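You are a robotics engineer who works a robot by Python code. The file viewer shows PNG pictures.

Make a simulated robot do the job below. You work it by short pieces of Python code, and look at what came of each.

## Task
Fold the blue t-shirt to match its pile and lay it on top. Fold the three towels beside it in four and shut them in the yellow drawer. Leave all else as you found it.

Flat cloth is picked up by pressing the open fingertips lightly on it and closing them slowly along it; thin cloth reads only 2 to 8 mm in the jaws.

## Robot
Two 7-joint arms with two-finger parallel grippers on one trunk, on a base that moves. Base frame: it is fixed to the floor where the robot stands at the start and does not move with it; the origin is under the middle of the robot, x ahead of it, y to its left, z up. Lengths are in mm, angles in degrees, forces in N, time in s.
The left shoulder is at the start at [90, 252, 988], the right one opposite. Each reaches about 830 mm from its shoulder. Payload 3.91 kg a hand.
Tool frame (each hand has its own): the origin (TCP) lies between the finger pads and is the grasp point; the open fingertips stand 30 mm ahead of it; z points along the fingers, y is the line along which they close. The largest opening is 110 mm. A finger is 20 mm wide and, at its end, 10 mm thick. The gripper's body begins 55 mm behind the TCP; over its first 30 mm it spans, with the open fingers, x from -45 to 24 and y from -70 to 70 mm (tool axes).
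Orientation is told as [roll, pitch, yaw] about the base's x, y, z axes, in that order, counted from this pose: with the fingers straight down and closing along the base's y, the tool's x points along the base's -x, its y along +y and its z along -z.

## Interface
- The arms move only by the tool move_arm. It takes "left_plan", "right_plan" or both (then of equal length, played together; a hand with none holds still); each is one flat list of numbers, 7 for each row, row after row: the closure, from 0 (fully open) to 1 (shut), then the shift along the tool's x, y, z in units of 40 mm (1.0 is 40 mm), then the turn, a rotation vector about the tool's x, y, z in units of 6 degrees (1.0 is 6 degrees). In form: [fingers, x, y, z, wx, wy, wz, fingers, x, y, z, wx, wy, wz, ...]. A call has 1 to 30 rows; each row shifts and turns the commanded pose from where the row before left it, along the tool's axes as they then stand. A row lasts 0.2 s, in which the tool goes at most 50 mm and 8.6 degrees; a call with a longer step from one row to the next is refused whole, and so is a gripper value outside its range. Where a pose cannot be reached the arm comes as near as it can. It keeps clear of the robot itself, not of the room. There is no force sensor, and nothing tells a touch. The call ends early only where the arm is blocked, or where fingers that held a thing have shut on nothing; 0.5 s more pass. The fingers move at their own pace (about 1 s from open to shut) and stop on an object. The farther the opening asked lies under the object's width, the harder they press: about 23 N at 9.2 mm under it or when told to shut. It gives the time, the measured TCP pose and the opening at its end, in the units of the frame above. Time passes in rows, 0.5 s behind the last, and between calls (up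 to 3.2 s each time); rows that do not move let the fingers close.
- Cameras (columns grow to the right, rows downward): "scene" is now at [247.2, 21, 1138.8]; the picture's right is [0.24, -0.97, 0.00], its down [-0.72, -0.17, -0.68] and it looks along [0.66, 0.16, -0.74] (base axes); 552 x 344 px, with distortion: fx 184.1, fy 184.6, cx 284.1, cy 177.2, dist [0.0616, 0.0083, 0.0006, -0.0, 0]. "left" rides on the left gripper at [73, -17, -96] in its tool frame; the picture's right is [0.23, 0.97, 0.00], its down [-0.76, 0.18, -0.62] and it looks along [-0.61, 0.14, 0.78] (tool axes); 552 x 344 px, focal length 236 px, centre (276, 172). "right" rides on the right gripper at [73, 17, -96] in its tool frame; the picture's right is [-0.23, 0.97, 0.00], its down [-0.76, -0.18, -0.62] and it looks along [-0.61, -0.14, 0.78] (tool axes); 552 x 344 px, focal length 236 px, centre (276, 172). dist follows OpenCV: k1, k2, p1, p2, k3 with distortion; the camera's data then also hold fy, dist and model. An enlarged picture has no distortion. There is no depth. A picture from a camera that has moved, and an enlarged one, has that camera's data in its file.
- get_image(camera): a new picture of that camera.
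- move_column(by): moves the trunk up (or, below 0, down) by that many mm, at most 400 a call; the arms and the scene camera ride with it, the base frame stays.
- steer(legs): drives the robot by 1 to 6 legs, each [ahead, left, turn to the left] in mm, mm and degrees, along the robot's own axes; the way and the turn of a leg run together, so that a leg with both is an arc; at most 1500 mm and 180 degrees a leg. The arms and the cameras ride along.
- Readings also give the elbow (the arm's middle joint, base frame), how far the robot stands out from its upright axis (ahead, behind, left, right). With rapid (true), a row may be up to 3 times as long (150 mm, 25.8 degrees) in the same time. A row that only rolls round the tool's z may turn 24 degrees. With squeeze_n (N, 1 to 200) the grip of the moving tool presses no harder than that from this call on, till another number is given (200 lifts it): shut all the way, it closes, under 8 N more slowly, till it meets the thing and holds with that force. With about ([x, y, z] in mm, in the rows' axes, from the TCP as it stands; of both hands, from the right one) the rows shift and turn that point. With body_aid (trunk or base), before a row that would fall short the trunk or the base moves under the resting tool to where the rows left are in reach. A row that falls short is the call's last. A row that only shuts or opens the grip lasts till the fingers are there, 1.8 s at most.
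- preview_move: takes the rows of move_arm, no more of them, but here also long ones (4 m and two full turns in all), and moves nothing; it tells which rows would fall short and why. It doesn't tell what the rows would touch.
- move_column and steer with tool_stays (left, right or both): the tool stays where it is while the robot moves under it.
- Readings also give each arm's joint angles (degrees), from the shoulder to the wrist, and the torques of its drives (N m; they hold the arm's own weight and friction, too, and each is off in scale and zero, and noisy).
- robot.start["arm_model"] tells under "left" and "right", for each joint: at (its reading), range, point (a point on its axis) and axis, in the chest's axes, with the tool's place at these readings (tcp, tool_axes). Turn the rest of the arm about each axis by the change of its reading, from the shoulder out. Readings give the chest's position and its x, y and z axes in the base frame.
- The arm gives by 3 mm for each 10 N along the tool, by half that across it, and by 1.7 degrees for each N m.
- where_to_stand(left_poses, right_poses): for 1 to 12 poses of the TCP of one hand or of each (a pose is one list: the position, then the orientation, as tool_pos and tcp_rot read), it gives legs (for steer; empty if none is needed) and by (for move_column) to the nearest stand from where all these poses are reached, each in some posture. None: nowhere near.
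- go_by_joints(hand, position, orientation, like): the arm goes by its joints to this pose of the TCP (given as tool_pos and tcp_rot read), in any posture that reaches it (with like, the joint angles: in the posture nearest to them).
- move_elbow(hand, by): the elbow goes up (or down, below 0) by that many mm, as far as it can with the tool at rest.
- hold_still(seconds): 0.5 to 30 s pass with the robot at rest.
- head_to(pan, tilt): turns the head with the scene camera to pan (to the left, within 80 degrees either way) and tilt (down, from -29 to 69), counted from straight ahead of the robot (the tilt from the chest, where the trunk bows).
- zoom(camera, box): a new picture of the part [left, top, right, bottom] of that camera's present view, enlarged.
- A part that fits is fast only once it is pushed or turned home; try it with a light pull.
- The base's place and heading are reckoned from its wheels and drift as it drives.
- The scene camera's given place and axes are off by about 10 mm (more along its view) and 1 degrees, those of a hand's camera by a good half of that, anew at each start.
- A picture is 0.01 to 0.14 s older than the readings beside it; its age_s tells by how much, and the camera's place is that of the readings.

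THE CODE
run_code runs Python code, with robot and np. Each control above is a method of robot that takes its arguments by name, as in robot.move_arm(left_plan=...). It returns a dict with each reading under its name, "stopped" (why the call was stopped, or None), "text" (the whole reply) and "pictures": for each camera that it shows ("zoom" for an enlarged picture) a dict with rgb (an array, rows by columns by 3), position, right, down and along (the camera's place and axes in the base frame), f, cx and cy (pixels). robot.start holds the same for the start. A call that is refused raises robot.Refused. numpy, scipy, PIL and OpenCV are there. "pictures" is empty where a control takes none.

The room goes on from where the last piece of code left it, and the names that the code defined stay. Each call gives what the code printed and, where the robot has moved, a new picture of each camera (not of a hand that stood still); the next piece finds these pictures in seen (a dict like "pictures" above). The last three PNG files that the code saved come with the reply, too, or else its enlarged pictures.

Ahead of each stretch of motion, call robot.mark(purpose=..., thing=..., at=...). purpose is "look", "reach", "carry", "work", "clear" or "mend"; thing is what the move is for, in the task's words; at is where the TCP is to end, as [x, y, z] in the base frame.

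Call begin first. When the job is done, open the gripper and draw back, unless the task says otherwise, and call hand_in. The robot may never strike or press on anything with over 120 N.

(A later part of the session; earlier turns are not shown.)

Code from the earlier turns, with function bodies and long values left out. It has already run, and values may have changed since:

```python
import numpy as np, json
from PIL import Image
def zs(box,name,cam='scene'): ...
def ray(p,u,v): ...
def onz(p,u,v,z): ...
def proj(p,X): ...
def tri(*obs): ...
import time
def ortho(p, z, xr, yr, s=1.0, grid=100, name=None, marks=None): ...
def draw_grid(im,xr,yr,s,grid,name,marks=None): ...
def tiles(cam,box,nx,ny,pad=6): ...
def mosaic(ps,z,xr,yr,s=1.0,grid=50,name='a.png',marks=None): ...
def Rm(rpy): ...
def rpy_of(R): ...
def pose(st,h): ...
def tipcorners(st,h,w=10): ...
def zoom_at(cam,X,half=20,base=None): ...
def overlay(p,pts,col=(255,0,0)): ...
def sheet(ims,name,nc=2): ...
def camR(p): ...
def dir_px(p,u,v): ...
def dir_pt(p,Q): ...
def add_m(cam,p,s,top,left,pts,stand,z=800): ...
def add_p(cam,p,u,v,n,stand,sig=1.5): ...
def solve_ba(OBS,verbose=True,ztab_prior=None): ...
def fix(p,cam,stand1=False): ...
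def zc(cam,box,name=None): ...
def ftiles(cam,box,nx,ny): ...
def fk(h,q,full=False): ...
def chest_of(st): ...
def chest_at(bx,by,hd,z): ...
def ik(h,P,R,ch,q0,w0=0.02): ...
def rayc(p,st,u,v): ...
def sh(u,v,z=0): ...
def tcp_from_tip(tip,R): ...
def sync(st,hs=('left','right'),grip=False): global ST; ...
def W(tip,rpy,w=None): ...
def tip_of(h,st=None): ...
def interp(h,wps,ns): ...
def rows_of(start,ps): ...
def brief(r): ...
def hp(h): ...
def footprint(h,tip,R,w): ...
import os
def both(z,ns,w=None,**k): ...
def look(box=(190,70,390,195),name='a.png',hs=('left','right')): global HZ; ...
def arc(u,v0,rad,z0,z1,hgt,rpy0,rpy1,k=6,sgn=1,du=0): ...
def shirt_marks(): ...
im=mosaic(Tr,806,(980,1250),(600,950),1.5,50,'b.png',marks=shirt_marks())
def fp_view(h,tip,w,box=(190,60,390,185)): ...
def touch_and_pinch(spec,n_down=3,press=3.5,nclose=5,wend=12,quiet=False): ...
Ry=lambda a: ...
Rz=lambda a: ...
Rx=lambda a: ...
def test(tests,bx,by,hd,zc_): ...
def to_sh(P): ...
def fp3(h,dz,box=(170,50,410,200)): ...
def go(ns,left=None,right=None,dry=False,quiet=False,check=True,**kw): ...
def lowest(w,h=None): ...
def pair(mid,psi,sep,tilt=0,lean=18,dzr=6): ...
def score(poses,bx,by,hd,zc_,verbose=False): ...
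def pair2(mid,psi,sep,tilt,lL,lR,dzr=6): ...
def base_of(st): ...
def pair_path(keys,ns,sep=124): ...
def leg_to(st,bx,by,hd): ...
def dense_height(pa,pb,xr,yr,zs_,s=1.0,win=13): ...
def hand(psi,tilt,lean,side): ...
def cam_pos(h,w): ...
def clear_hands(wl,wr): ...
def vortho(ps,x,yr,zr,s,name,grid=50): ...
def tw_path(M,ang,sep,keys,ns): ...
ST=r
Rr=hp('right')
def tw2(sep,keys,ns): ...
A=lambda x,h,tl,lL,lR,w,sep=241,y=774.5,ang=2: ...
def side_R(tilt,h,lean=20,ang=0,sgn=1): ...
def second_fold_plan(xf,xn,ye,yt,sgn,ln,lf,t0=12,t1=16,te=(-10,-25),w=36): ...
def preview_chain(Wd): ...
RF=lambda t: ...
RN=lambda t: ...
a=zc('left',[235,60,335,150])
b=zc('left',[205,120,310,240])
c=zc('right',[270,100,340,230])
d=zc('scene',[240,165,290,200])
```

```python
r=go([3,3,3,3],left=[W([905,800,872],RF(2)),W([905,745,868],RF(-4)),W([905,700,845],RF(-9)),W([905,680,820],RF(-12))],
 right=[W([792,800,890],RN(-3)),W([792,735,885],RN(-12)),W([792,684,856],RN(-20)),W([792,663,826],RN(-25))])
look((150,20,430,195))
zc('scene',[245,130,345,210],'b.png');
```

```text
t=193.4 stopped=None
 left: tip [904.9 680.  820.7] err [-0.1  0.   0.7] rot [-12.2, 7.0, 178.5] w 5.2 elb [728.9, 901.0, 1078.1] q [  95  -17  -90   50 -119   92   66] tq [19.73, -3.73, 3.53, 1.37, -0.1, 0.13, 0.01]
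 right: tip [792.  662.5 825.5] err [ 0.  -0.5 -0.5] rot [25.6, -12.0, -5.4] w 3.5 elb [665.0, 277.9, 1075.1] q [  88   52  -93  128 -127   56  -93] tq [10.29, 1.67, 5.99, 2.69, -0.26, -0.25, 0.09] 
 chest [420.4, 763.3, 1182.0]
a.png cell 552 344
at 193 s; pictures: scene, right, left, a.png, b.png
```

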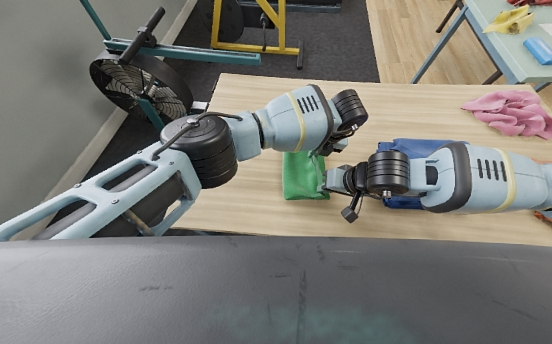

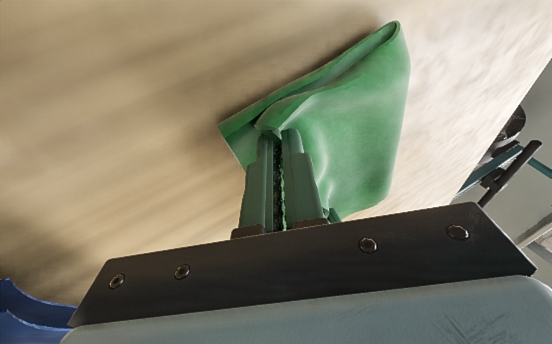

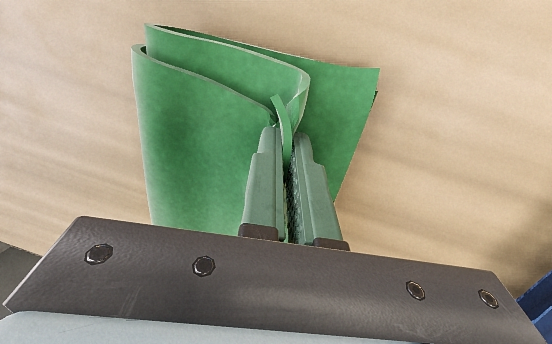

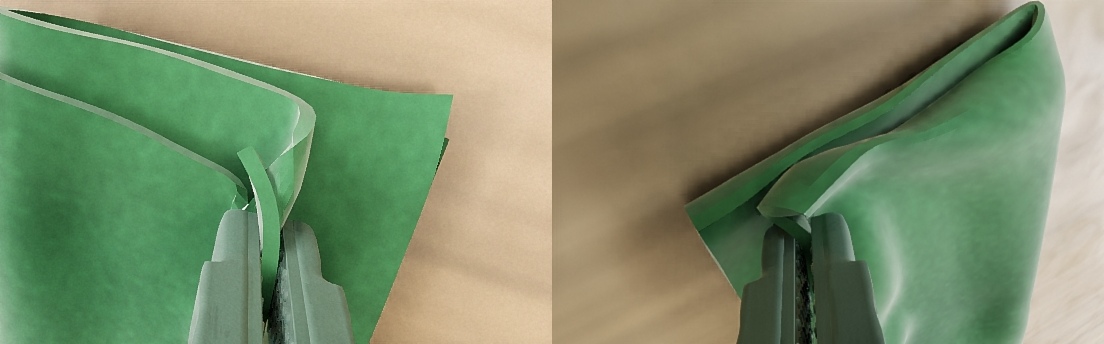

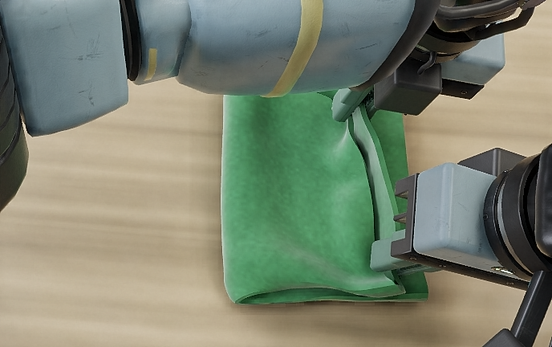

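```python
robot.mark(purpose='clear',thing='green towel',at=[905,625,900])
r=go([3,4,3],left=[W([905,668,822],RF(-6),28),W([905,626,819],RF(8),32),W([903,624,872],RF(8),36)],
 right=[W([792,652,830],RN(-15),28),W([792,618,826],RN(0),32),W([792,616,880],RN(0),36)])
look((100,0,480,235))
Tm=ftiles('scene',[265,125,345,215],1,1)
mosaic(Tm,812,(720,1000),(570,830),2.5,50,'b.png');
```

```text
t=196.2 stopped=None
 left: tip [902.5 624.3 872.5] err [-0.5  0.3  0.5] rot [8.2, 6.7, -178.9] w 36.8 elb [739.8, 931.9, 1083.0] q [  95  -11  -80   62 -115   83   70] tq [19.23, -3.1, 4.12, 2.81, -0.05, -0.1, 0.07]
 right: tip [791.6 615.7 879.5] err [-0.4 -0.3 -0.5] rot [-0.1, -12.9, 0.2] w 34.5 elb [707.9, 309.9, 1121.0] q [ 101   44  -94  130 -117   86  -90] tq [13.24, 0.7, 6.36, 1.45, -0.22, -0.08, 0.03] 
 chest [420.2, 763.0, 1182.7]
a.png cell 552 344
at 196 s; pictures: scene, right, left, a.png, b.png
```

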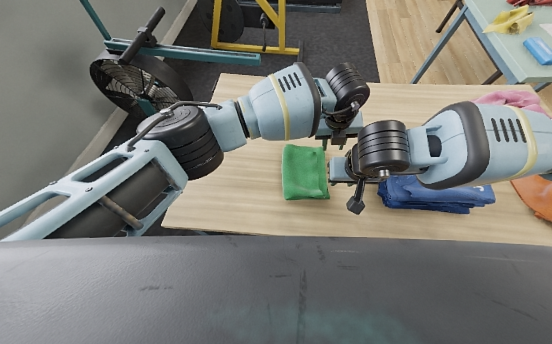

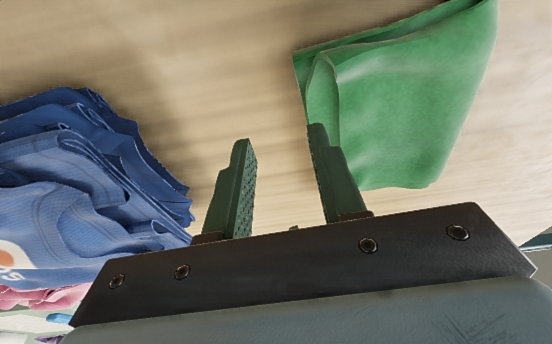

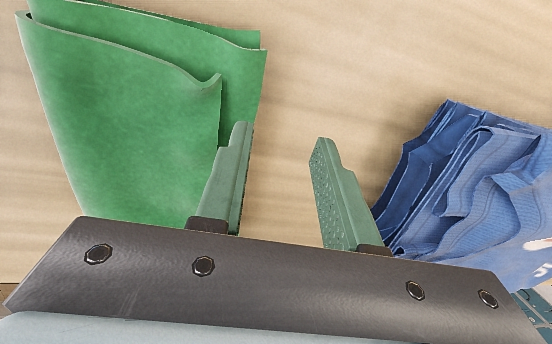

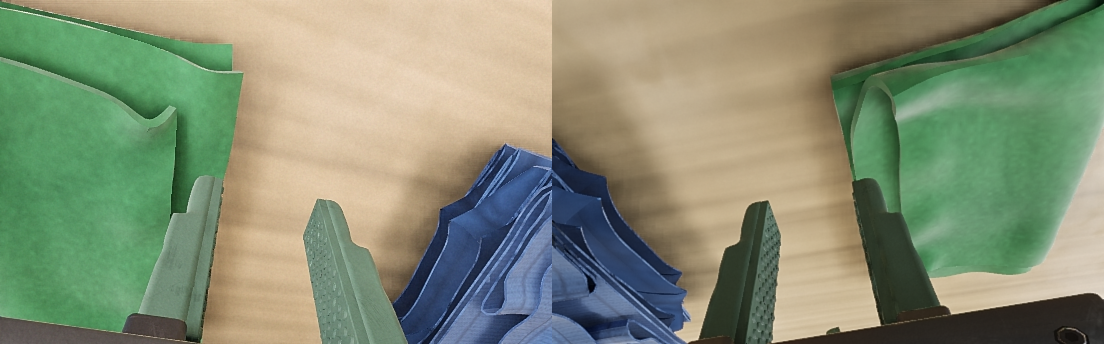

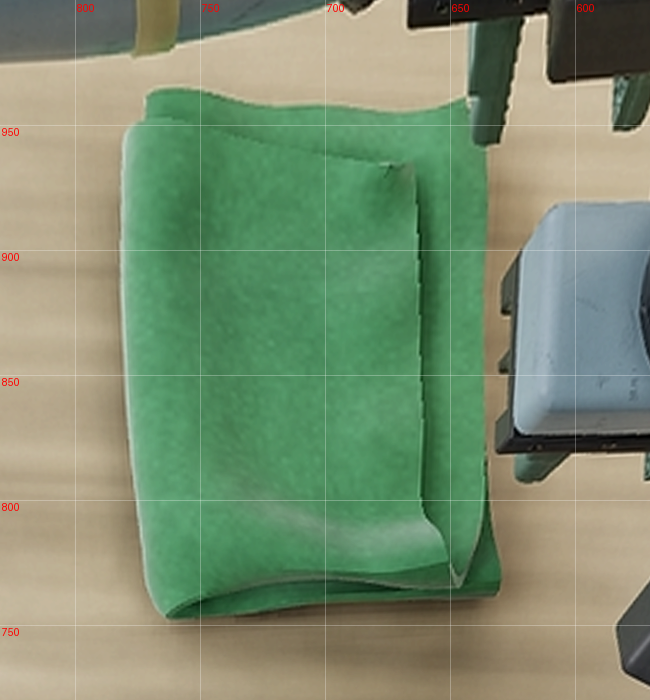

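```python
import glob
print(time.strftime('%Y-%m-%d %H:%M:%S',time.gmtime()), tip_of('left'),tip_of('right'),ST['robot x, y, heading'])
fs=sorted(glob.glob('*'));print(len(fs));print([f for f in fs if 'zoom' not in f][-60:])
im=Image.open([f for f in fs if 'left' in f][-1]);print(im.info)
```

```text
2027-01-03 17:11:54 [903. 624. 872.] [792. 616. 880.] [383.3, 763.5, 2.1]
6
['a.png', 'b.png', 'c.png', 'now.json', 'pics', 'printed.txt']
Traceback (most recent call last):
  File "code104", line 4, in <module>
    im=Image.open([f for f in fs if 'left' in f][-1]);print(im.info)
                  ~~~~~~~~~~~~~~~~~~~~~~~~~~~~~~^^^^
IndexError: list index out of range
at 196 s; pictures: none, as the robot has not moved
```

```python
fs=sorted(glob.glob('pics/*.png'));print(len(fs));print([os.path.basename(f) for f in fs if 'zoom' not in f][-70:])
im=Image.open([f for f in fs if 'left' in f][-1]);print(im.info)
```

```text
462
['305_scene.png', '322_left.png', '322_right.png', '322_scene.png', '329_left.png', '329_right.png', '329_scene.png', '335_left.png', '335_right.png', '335_scene.png', '340_left.png', '340_right.png', '340_scene.png', '346_left.png', '346_right.png', '346_scene.png', '348_left.png', '348_right.png', '348_scene.png', '361_left.png', '361_right.png', '361_scene.png', '372_left.png', '372_right.png', '372_scene.png', '376_left.png', '376_right.png', '376_scene.png', '379_left.png', '380_right.png', '387_left.png', '387_right.png', '387_scene.png', '394_left.png', '394_right.png', '394_scene.png', '396_left.png', '396_right.png', '396_scene.png', '400_left.png', '400_right.png', '400_scene.png', '404_left.png', '404_right.png', '404_scene.png', '411_left.png', '411_right.png', '411_scene.png', '418_left.png', '418_right.png', '418_scene.png', '424_left.png',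 '424_right.png', '424_scene.png', '429_left.png', '434_left.png', '434_right.png', '434_scene.png', '439_left.png', '439_right.png', '439_scene.png', '444_left.png', '444_right.png', '444_scene.png', '454_left.png', '454_right.png', '454_scene.png', '460_left.png', '460_right.png', '460_scene.png']
{}
at 196 s; pictures: none, as the robot has not moved
```

```python
im=Image.open('pics/376_left.png');im.load();print(im.info, getattr(im,'text',None))
print([os.path.basename(f) for f in glob.glob('pics/376*')])
sheet([Image.open('pics/376_left.png').resize((1104,688),Image.BICUBIC),Image.open('pics/376_right.png').resize((1104,688),Image.BICUBIC)],'a.png',1)
print({k:v for k,v in Rr.items() if k not in('rgb','raw')})
```

```text
{} {}
['376_scene.png', '376_right.png', '376_scene.json', '376_left.png', '376_left.json', '376_right.json']
a.png cell 1104 688
{'position': array([ 734.83,  624.68, 1118.36]), 'right': array([ 0.93, -0.2 , -0.3 ]), 'down': array([-0.24, -0.97, -0.08]), 'along': array([-0.28,  0.14, -0.95]), 'f': 235.7, 'cx': 276.0, 'cy': 172.0, 'age_s': 0.036}
at 196 s; pictures: a.png
```

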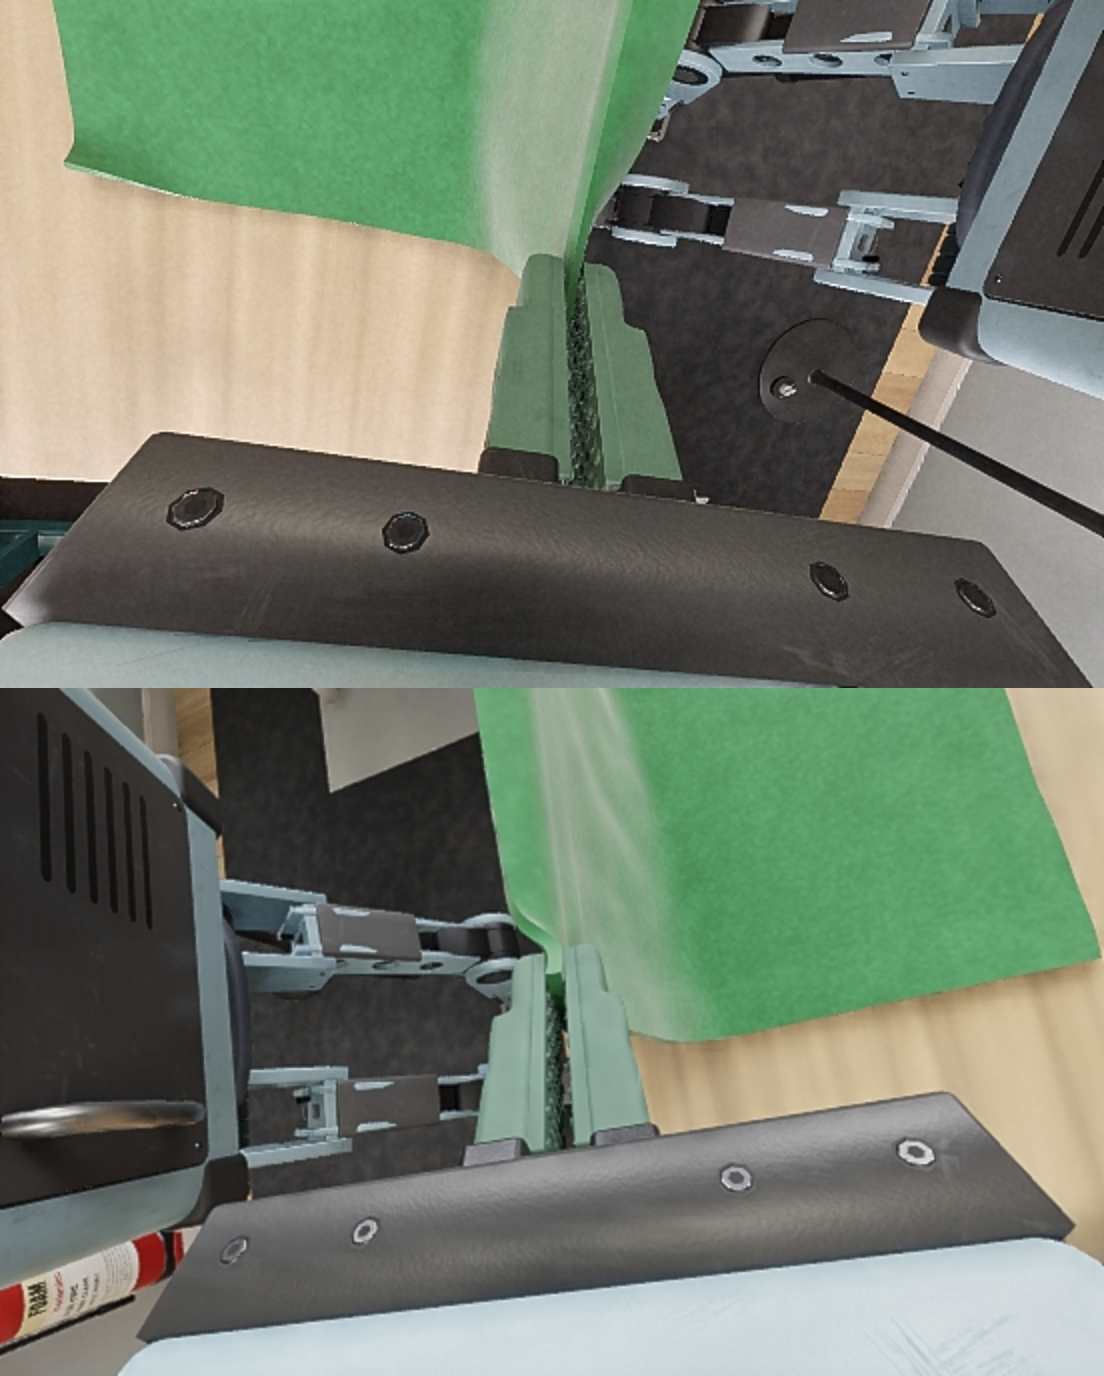

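```python
def load_pic(n,cam):
    j=json.load(open(f'pics/{n}_{cam}.json'));p={k:(np.array(v) if isinstance(v,list) else v) for k,v in j.items()}
    p['rgb']=np.array(Image.open(f'pics/{n}_{cam}.png').convert('RGB'));return fix(p,cam)
print(open('pics/376_left.json').read())
A_,B_=load_pic(376,'left'),load_pic(376,'right')
b0=np.array([386.7,764.9,0])
for n,a,b in[('plate low in',(735,200),(420,958)),('plate low out',(725,248),(415,917)),('plate top in',(845,207),(325,953)),('plate top out',(835,266),(316,905)),('thigh end in',(845,195),(325,960)),('thigh end out',(815,277),(325,897)),('ankle in',(650,183),(492,982)),('chest low corner',(922,320),(220,825)),('chest bolt',(1000,280),(177,805))]:
    X,e=tri((A_,a[0]/2,a[1]/2),(B_,b[0]/2,(b[1]-688)/2));print(n,(Rz(2.8)@(X-b0)).round(),e)
```

```text
{"position": [748.9, 881.2, 1113.1], "right": [-0.96, -0.1729, 0.2206], "down": [-0.0981, 0.9445, 0.3134], "along": [-0.2625, 0.2791, -0.9236], "f": 235.7, "cx": 276.0, "cy": 172.0, "age_s": 0.041}
plate low in [ 21.  86. 574.] [4.4, 4.4]
plate low out [ 22. 142. 582.] [7.5, 7.5]
plate top in [-28.  77. 691.] [2.6, 2.6]
plate top out [-31. 133. 699.] [5.9, 5.9]
thigh end in [-24.  66. 693.] [0.2, 0.2]
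thigh end out [-30. 149. 682.] [4.5, 4.5]
ankle in [ 51.  79. 396.] [0.9, 0.9]
chest low corner [ -7. 157. 826.] [3.3, 3.3]
chest bolt [ 40. 119. 895.] [2.4, 2.4]
at 196 s; pictures: none, as the robot has not moved
```

```python
robot.mark(purpose='reach',thing='folded green towel',at=[858,762,836])
RG=lambda t:side_R(t,'far',0)
RH=hand(177,50,15,1)
args=dict(ns=[5,6],left=[W([880,700,880],RG(14),44),W([860,762,850],RG(17),48)],right=[W([785,570,925],Rm([5,-10,-30]),36),W([790,520,960],hand(200,20,5,1),40)])
r=go(**args)
sheet([fp3('left',42,(130,30,450,230))],'a.png')
Tm=ftiles('scene',[265,125,345,215],1,1)
mosaic(Tm,812,(720,1000),(570,830),2.5,50,'b.png');
```

```text
t=198.9 stopped=None
 left: tip [859.3 763.  850.2] err [-0.7  1.   0.2] rot [16.8, 0.3, -179.9] w 48.8 elb [721.0, 1101.8, 1035.0] q [  86   18  -75   94 -109   81   69] tq [19.06, -2.06, 5.1, 2.72, 0.13, -0.15, 0.05]
 right: tip [789.9 520.4 959.3] err [-0.1  0.4 -0.7] rot [20.1, 4.5, -68.2] w 40.5 elb [579.0, 205.9, 1154.0] q [ 100   74  -78  139 -104   75  -42] tq [8.75, 1.29, 6.44, 0.01, -0.41, -0.3, 0.05] 
 chest [420.3, 763.1, 1182.5]
a.png cell 552 344
at 199 s; pictures: scene, right, left, a.png, b.png
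```

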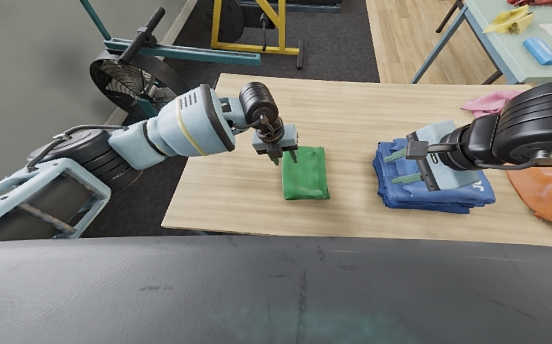

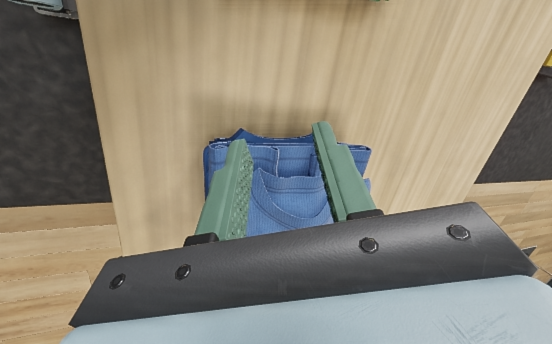

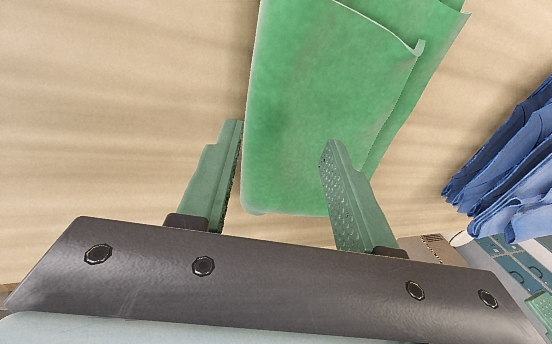

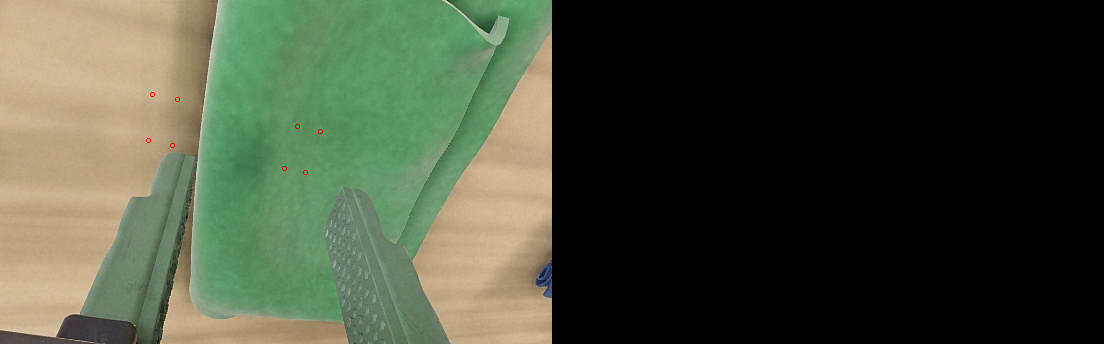

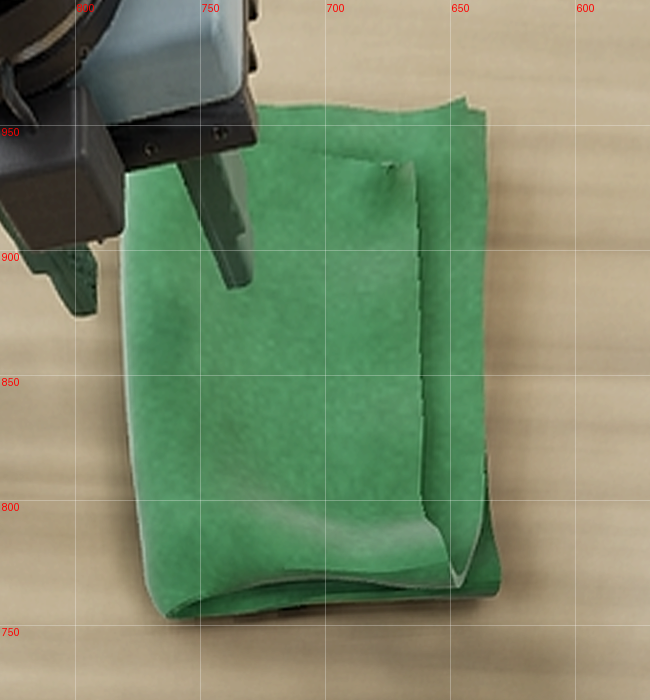

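```python
r=go([4,1],left=[W([858,758,810],RG(17),48),W([858,758,802],RG(17))])
zl=tip_of('left',r)[2]-5
r=go([5,2,1],left=[W([858,747,zl-2],RG(24),24),W([858,742,zl-3],RG(25),0),None])
look((150,20,430,195),hs=('left',))
robot.mark(purpose='carry',thing='folded green towel',at=[490,330,735])
r=go([4,3],left=[W([858,715,880],RG(12)),W([858,705,950],RG(3))])
a=zc('left',(150,20,430,195));b=zc('scene',[255,110,355,215])
sheet([HZ['left']['rgb'],a['rgb'],b['rgb']],'a.png')
```

```text
t=200.4 stopped=None
 left: tip [857.9 757.8 806.7] err [-0.1 -0.2  4.7] rot [16.7, 0.3, -179.9] w 48.5 elb [713.0, 1093.9, 1016.1] q [  83   17  -77   90 -112   77   67] tq [15.65, -1.69, 3.04, 1.75, -0.01, -0.23, 0.04]
 right: tip [789.2 520.2 959.5] err [-0.8  0.2 -0.5] rot [20.1, 4.5, -68.2] w 40.5 elb [578.8, 204.9, 1154.1] q [ 100   74  -78  139 -104   75  -42] tq [7.86, 0.99, 6.52, -0.25, -0.31, -0.38, 0.18] 
 chest [419.8, 763.0, 1182.7]
t=202.2 stopped=None
 left: tip [858.6 742.8 804.7] err [0.6 0.8 6.1] rot [25.5, 0.1, -179.7] w 13.0 elb [702.1, 1102.9, 1000.9] q [  79   18  -74   90 -111   70   63] tq [14.02, -2.16, 2.35, 2.34, 0.1, 0.16, -0.02]
 right: tip [789.5 520.1 959.7] err [-0.5  0.1 -0.3] rot [20.1, 4.5, -68.2] w 40.5 elb [578.8, 204.9, 1154.1] q [ 100   74  -78  139 -104   75  -43] tq [8.65, 1.6, 6.39, -0.14, -0.31, -0.37, 0.15] 
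 chest [419.6, 763.5, 1182.9]
a.png cell 552 344
t=204.2 stopped=None
 left: tip [857.5 704.7 951.4] err [-0.5 -0.3  1.4] rot [2.8, -0.1, -179.8] w 10.2 elb [757.8, 1001.0, 1110.8] q [ 100    0  -75   82 -104  100   76] tq [20.17, -1.72, 4.99, 1.37, 0.03, 0.1, 0.1]
 right: tip [790.3 519.6 959.1] err [ 0.3 -0.4 -0.9] rot [20.1, 4.5, -68.2] w 40.5 elb [578.8, 204.9, 1154.1] q [ 100   74  -78  139 -104   75  -43] tq [8.94, 1.49, 7.12, 0.24, -0.27, -0.33, 0.04] 
 chest [420.4, 763.3, 1182.6]
a.png cell 552 347
at 206 s; pictures: scene, left, a.png
```

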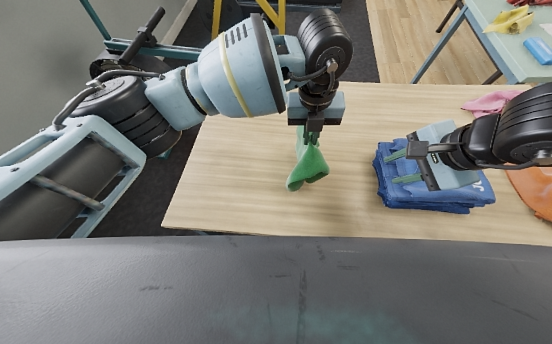

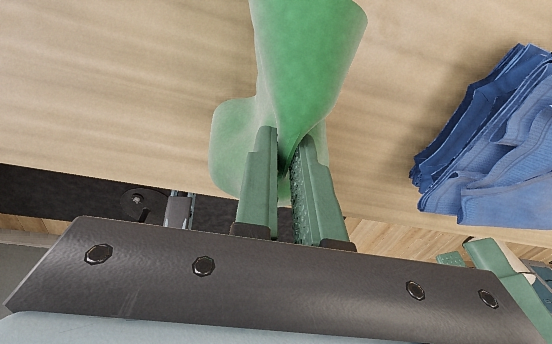

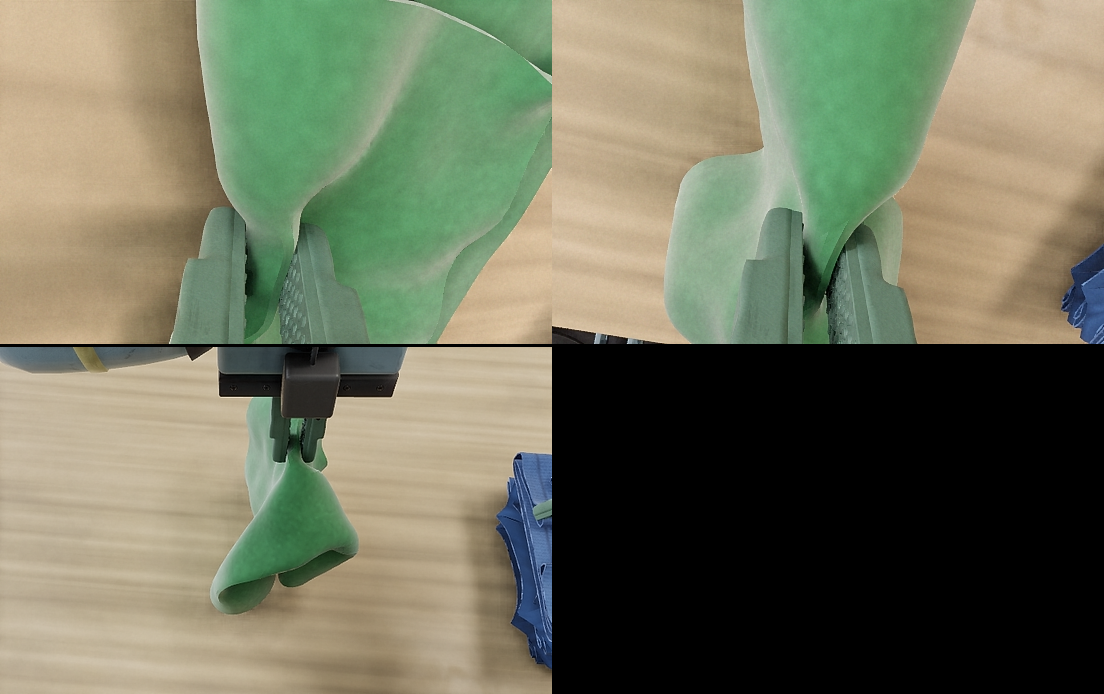

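```python
a=zc('scene',[275,125,345,200]);b=zc('left',[190,0,400,215]);
sheet([a['rgb'],b['rgb']],'a.png')
print(onz(a,215,290,840),onz(a,215,290,800))
```

```text
a.png cell 552 347
[781.68 731.97 840.  ] [800.37 729.17 800.  ]
at 207 s; pictures: a.png
```

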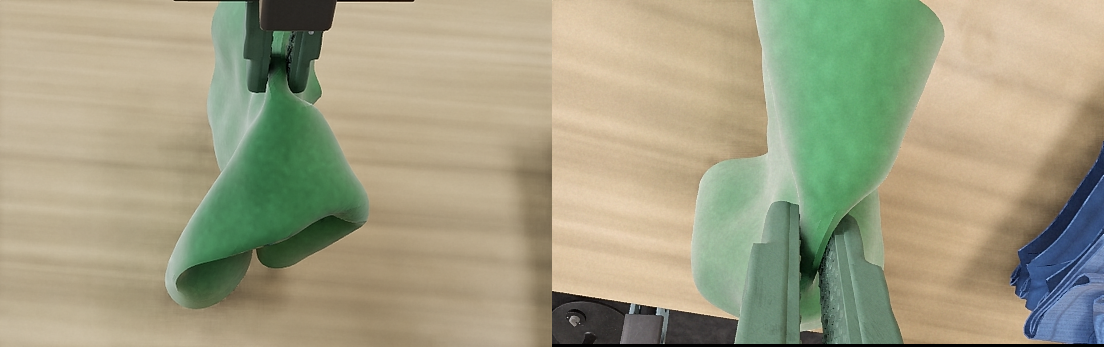

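```python
robot.mark(purpose='mend',thing='folded green towel',at=[858,765,836])
r=go([3,3,3],left=[W([858,722,893],RG(10)),W([858,748,835],RG(20)),W([858,772,811],RG(25))])
a=zc('left',(130,0,450,200));b=zc('scene',[255,110,355,215])
sheet([a['rgb'],b['rgb']],'a.png')
```

```text
t=208.8 stopped=None
 left: tip [857.9 769.7 817.8] err [-0.1 -2.3  6.8] rot [26.0, 0.3, -179.8] w 10.5 elb [695.2, 1128.8, 1006.0] q [  79   23  -73   94 -109   71   62] tq [13.54, 2.5, 1.96, 0.18, -0.38, 1.03, 0.02]
 right: tip [789.6 519.2 959.2] err [-0.4 -0.8 -0.8] rot [20.1, 4.5, -68.3] w 40.5 elb [578.8, 204.9, 1154.1] q [ 100   74  -78  139 -104   75  -43] tq [8.55, 0.73, 6.95, -0.08, -0.29, -0.31, 0.23] 
 chest [419.5, 762.8, 1183.0]
a.png cell 552 347
at 209 s; pictures: scene, left, a.png
```

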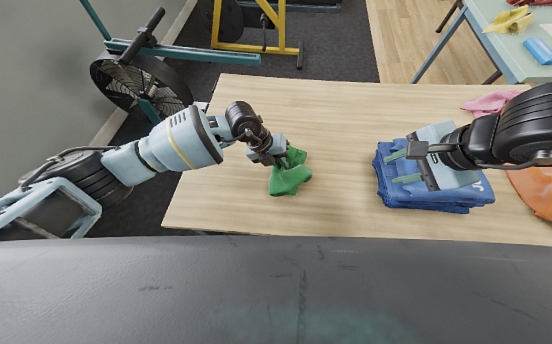

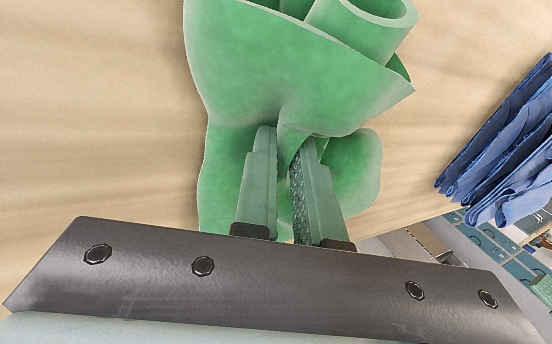

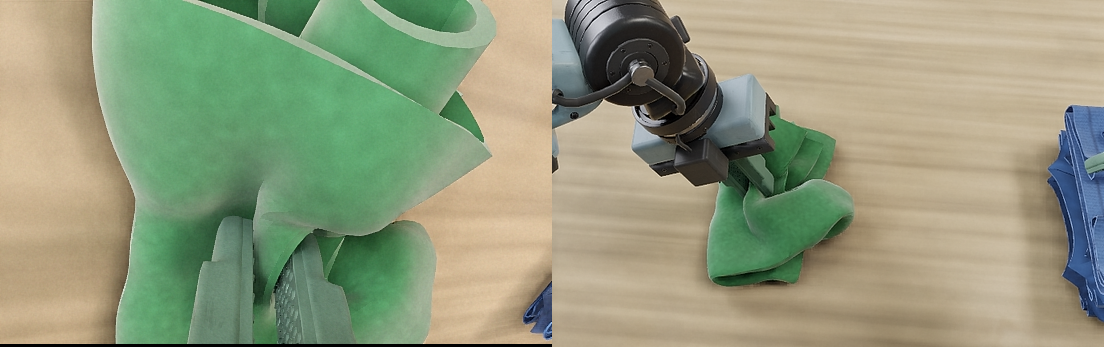

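```python
r=go([3,5],left=[W([858,782,826],RG(20),44),W([850,850,930],side_R(8,'far',8),44)])
Tm=ftiles('scene',[255,130,330,210],1,1)
mosaic(Tm,812,(720,1000),(620,880),3,50,'b.png');
a=zc('left',(280,20,552,200));b=zc('scene',[260,135,325,205])
sheet([a['rgb'],b['rgb']],'a.png')
```

```text
t=211.0 stopped=None
 left: tip [849.6 850.2 931. ] err [-0.4  0.2  1. ] rot [8.2, 7.7, -178.7] w 44.5 elb [714.0, 1163.9, 1082.0] q [  93   29  -72  111 -109   94   75] tq [18.45, 0.16, 5.45, 1.36, 0.04, -0.07, 0.02]
 right: tip [790.1 519.3 959.2] err [ 0.1 -0.7 -0.8] rot [20.1, 4.5, -68.3] w 40.5 elb [578.8, 204.9, 1154.1] q [ 100   74  -78  139 -104   75  -43] tq [9.11, 0.3, 7.27, -0.42, -0.26, -0.36, 0.18] 
 chest [420.2, 763.2, 1182.6]
a.png cell 552 347
at 211 s; pictures: scene, left, b.png, a.png
```

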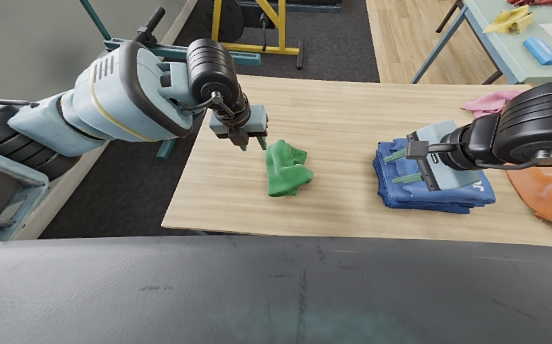

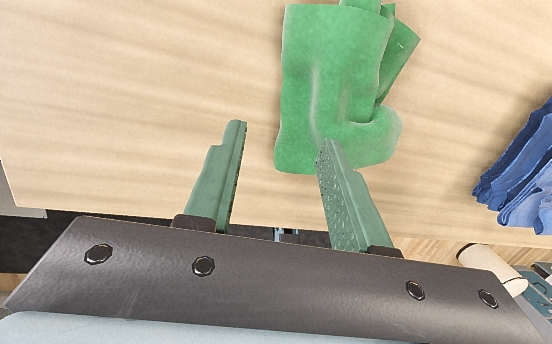

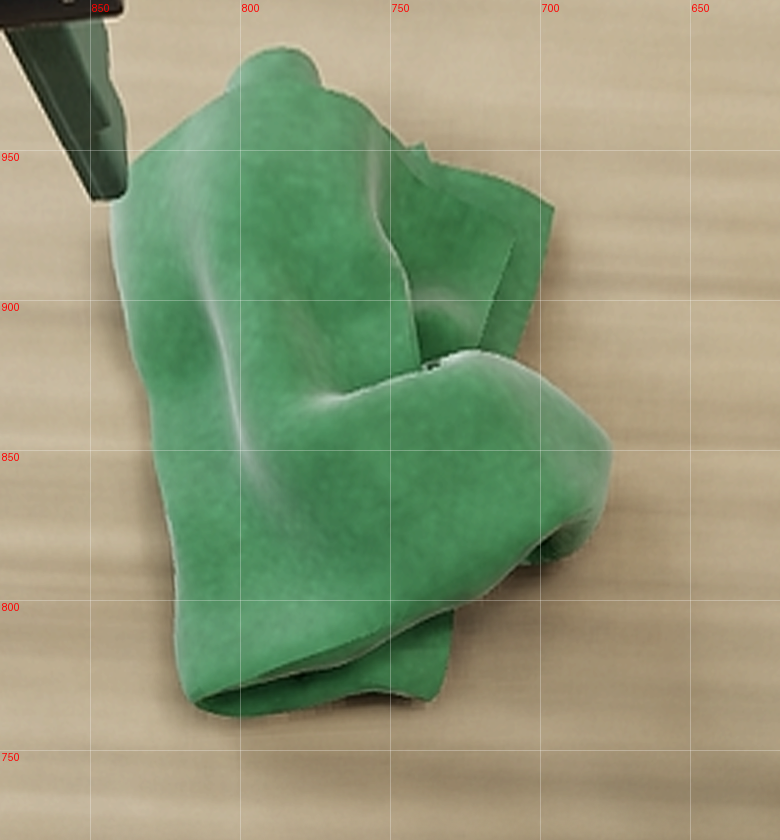

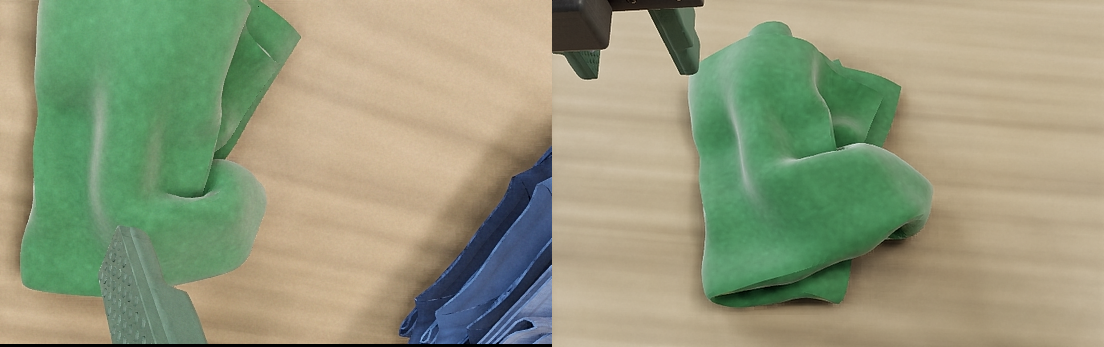

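```python
a=zc('left',(325,0,435,70));b=zc('left',[345,50,435,130]);c=zc('scene',[275,135,312,168]);d=zc('left',(270,0,380,70))
sheet([a['rgb'],b['rgb'],c['rgb'],d['rgb']],'a.png')
ga,gb,gc=a,b,c
```

```text
a.png cell 552 347
at 211 s; pictures: a.png
```

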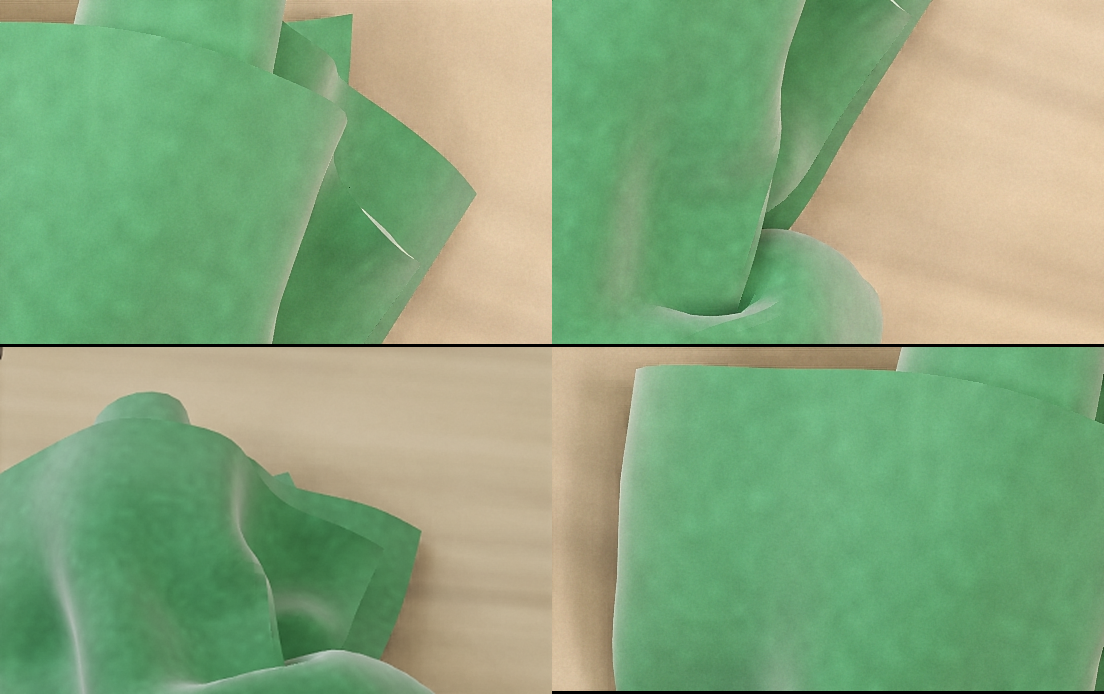

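```python
print('D',tri((ga,345,112),(gc,245,455-347)))
print('C',tri((ga,352,15),(gc,289,472-347)))
print('B',tri((ga,476,193),(gc,421,531-347)))
print('A',tri((ga,415,260),(gc,383,546-347)))
print('D side edge',tri((ga,290,290),(gc,264,575-347)), 'tube',tri((ga,283,22),(gc,192,424-347)))
for uv in((352,15),(349,80),(290,22)): print(onz(ga,*uv,800))
print('L2 far edge',onz(ga,349,85,805),onz(ga,420,140,803),'L2 side',onz(ga,385,340,803))
print('D far edge',onz(ga,200,45,840),onz(ga,50,22,835))
```

```text
D (array([930.8, 755.7, 844.4]), [2.6, 2.6])
C (array([949.1, 740.7, 811.6]), [3.6, 3.6])
B (array([928.9, 696.7, 809.5]), [3.5, 3.5])
A (array([914.6, 710.7, 819.9]), [3.7, 3.7])
D side edge (array([901. , 745.3, 827.8]), [1.7, 1.7]) tube (array([939.5, 773.3, 847. ]), [3.3, 3.3])
[948.63 737.13 800.  ]
[938.98 732.19 800.  ]
[944.64 749.23 800.  ]
L2 far edge [937.61 734.86 805.  ] [932.91 713.23 803.  ] L2 side [896.77 699.87 803.  ]
D far edge [932.26 785.25 840.  ] [929.78 809.37 835.  ]
at 211 s; pictures: none, as the robot has not moved
```

```python
robot.mark(purpose='mend',thing='green towel: corner',at=[909,725,836])
RA=hand(-23,6,14,-1);print(rpy_of(RA))
r=go([5,5],left=[W([885,780,915],Rm([0,10,215]),34),W([909,725,868],RA,30)])
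a=fp3('left',62,(170,0,410,150));b=zc('left',(200,30,360,130));c=zc('scene',[275,135,325,175])
sheet([a,b['rgb'],c['rgb']],'a.png')
```

```text
[  -6.18   13.92 -114.49]
t=213.5 stopped=None
 left: tip [908.7 725.  868.3] err [-0.3  0.   0.3] rot [-6.5, 13.9, -114.4] w 30.5 elb [742.1, 925.0, 1097.1] q [  98  -13  -84   52 -114  102  128] tq [20.35, -2.71, 3.74, 2.11, -0.11, 0.13, 0.08]
 right: tip [790.3 520.1 959.8] err [ 0.3  0.1 -0.2] rot [20.1, 4.5, -68.2] w 40.5 elb [579.1, 205.0, 1155.0] q [ 100   74  -78  139 -104   75  -43] tq [8.21, 1.58, 6.73, -0.57, -0.23, -0.46, -0.01] 
 chest [420.0, 763.7, 1182.8]
a.png cell 552 347
at 213 s; pictures: scene, left, a.png
```

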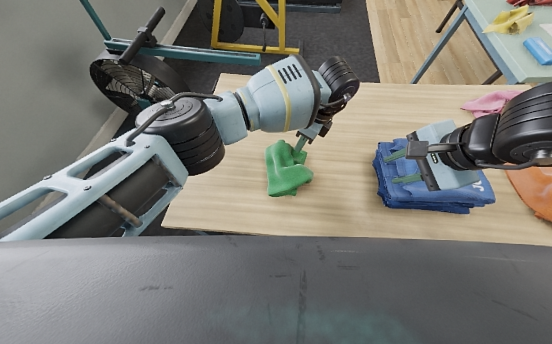

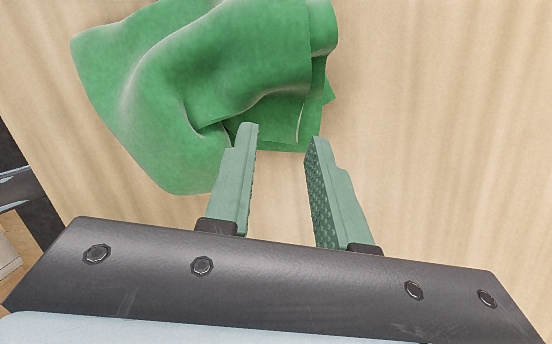

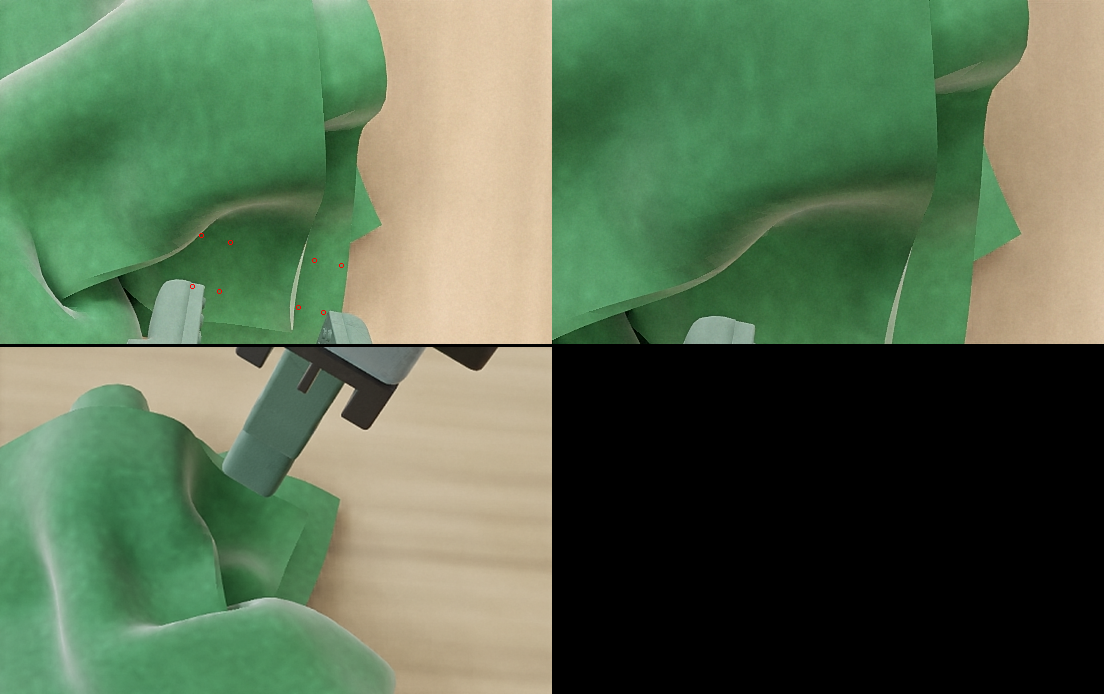

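```python
za=zc('left',(170,0,410,150));zb=zc('left',(240,90,350,165),'a.png');Ll=hp('left')
print('A',tri((ga,415,260),(za,291,330)),tri((gc,383,546-347),(za,291,330)))
print('B',tri((ga,476,193),(Ll,304,152)))
print('C',tri((ga,352,15),(za,381,225)))
print('A edge',tri((ga,362,208),(za,303,243)))
```

```text
A (array([913.7, 702.5, 803.8]), [0.9, 0.9]) (array([915.2, 708.9, 823.8]), [0.4, 0.4])
B (array([923.6, 695. , 804.1]), [3.6, 3.6])
C (array([950.9, 734. , 795. ]), [1.4, 1.4])
A edge (array([920.3, 738.5, 830.9]), [2.6, 2.6])
at 213 s; pictures: a.png
```

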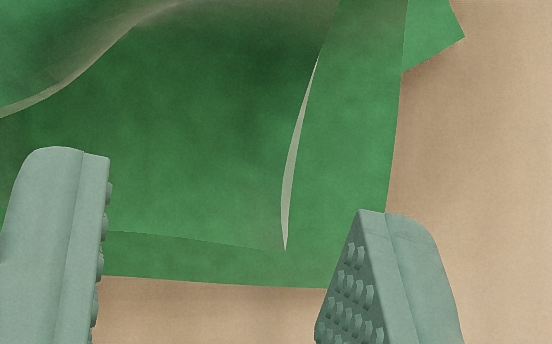

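```python
print(onz(za,291,330,814),onz(za,303,243,818))
RA=hand(-15,0,12,-1);nA=Rz(-15)@[1,0,0]
r=go([4,2],left=[W([906,720,816],RA,32),W([906,720,803],RA)])
if (tip_of('left',r)-tip_of('left'))[2]<2: r=go([1],left=[W([906,720,799.5],RA)])
t=tip_of('left');t[2]=tip_of('left',r)[2]-3
a=zc('left',(200,60,380,180))
r=go([5,1,1],left=[W(t-10*nA,RA,12),W(t-14*nA,RA,0),None])
b=zc('left',(200,60,380,180));sheet([a['rgb'],b['rgb']],'a.png')
```

```text
[914.84 706.01 814.  ] [923.19 736.44 818.  ]
t=215.0 stopped=None
 left: tip [906.  720.9 807.3] err [-0.   0.9  4.3] rot [-0.2, 12.3, -105.3] w 30.5 elb [734.1, 935.1, 1062.2] q [  92  -11  -86   54 -119   94  138] tq [16.65, -4.21, 2.88, 1.58, 0.19, -0.27, 0.08]
 right: tip [789.4 519.9 960. ] err [-0.6 -0.1  0. ] rot [20.1, 4.5, -68.2] w 40.5 elb [579.1, 205.0, 1155.0] q [ 100   74  -78  139 -104   75  -43] tq [8.0, 0.85, 6.45, -0.35, -0.38, -0.37, 0.1] 
 chest [419.6, 763.2, 1183.1]
t=217.1 stopped=None
 left: tip [893.1 722.8 807.3] err [ 0.6 -0.8  3. ] rot [0.3, 12.3, -104.8] w 4.2 elb [735.0, 948.1, 1058.1] q [  91   -8  -86   60 -120   95  142] tq [16.15, -3.7, 2.92, 1.53, 0.27, 0.08, -0.01]
 right: tip [789.8 519.6 959.8] err [-0.2 -0.4 -0.2] rot [20.1, 4.5, -68.2] w 40.5 elb [579.2, 205.1, 1154.0] q [ 100   74  -78  139 -104   75  -43] tq [8.4, 1.3, 7.18, -0.08, -0.33, -0.37, 0.08] 
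 chest [420.1, 762.8, 1182.9]
a.png cell 552 344
at 217 s; pictures: scene, left, a.png
```

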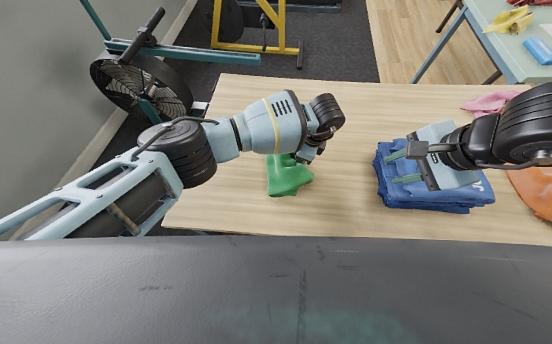

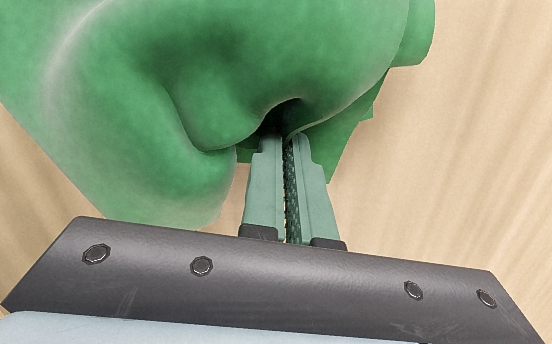

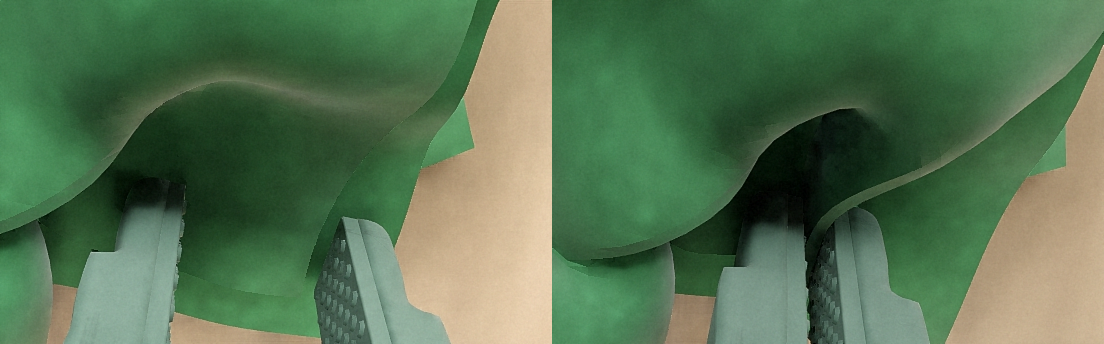

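```python
RB=hand(-15,6,18,-1)
args=dict(ns=[6,7,7],left=[W([895,735,880],Rm([0,12,208])),W([900,810,930],Rm([0,14,150])),W([905,880,925],hand(182,0,18,-1))],
 right=[W([820,560,950],hand(200,12,10,1),38),W([870,620,915],Rm([-3,14,-85]),34),W([912,690,865],RB,32)])
r=go(**args)
Tm=ftiles('scene',[230,115,335,215],1,1)
mosaic(Tm,804,(720,1020),(620,930),2.5,50,'b.png');
a=zc('right',(150,0,430,175));sheet([a['rgb']],'a.png',1)
```

```text
t=221.5 stopped=None
 left: tip [905.4 880.2 926.3] err [0.4 0.2 1.3] rot [-0.1, 17.8, 92.1] w 4.0 elb [710.1, 1189.0, 1122.9] q [101  34 -81  94 -90  78 -32] tq [20.07, 0.08, 5.54, 1.3, 0.07, -0.2, 0.01]
 right: tip [911.  690.4 864.7] err [-1.   0.4 -0.3] rot [-6.5, 17.9, -106.8] w 31.5 elb [736.0, 368.2, 1088.2] q [ 94  32 -82  91 -94  73 -16] tq [16.41, 0.66, 7.78, 1.23, 0.0, -0.38, 0.08] 
 chest [420.0, 763.1, 1183.9]
a.png cell 552 344
at 222 s; pictures: scene, right, left, b.png, a.png
```

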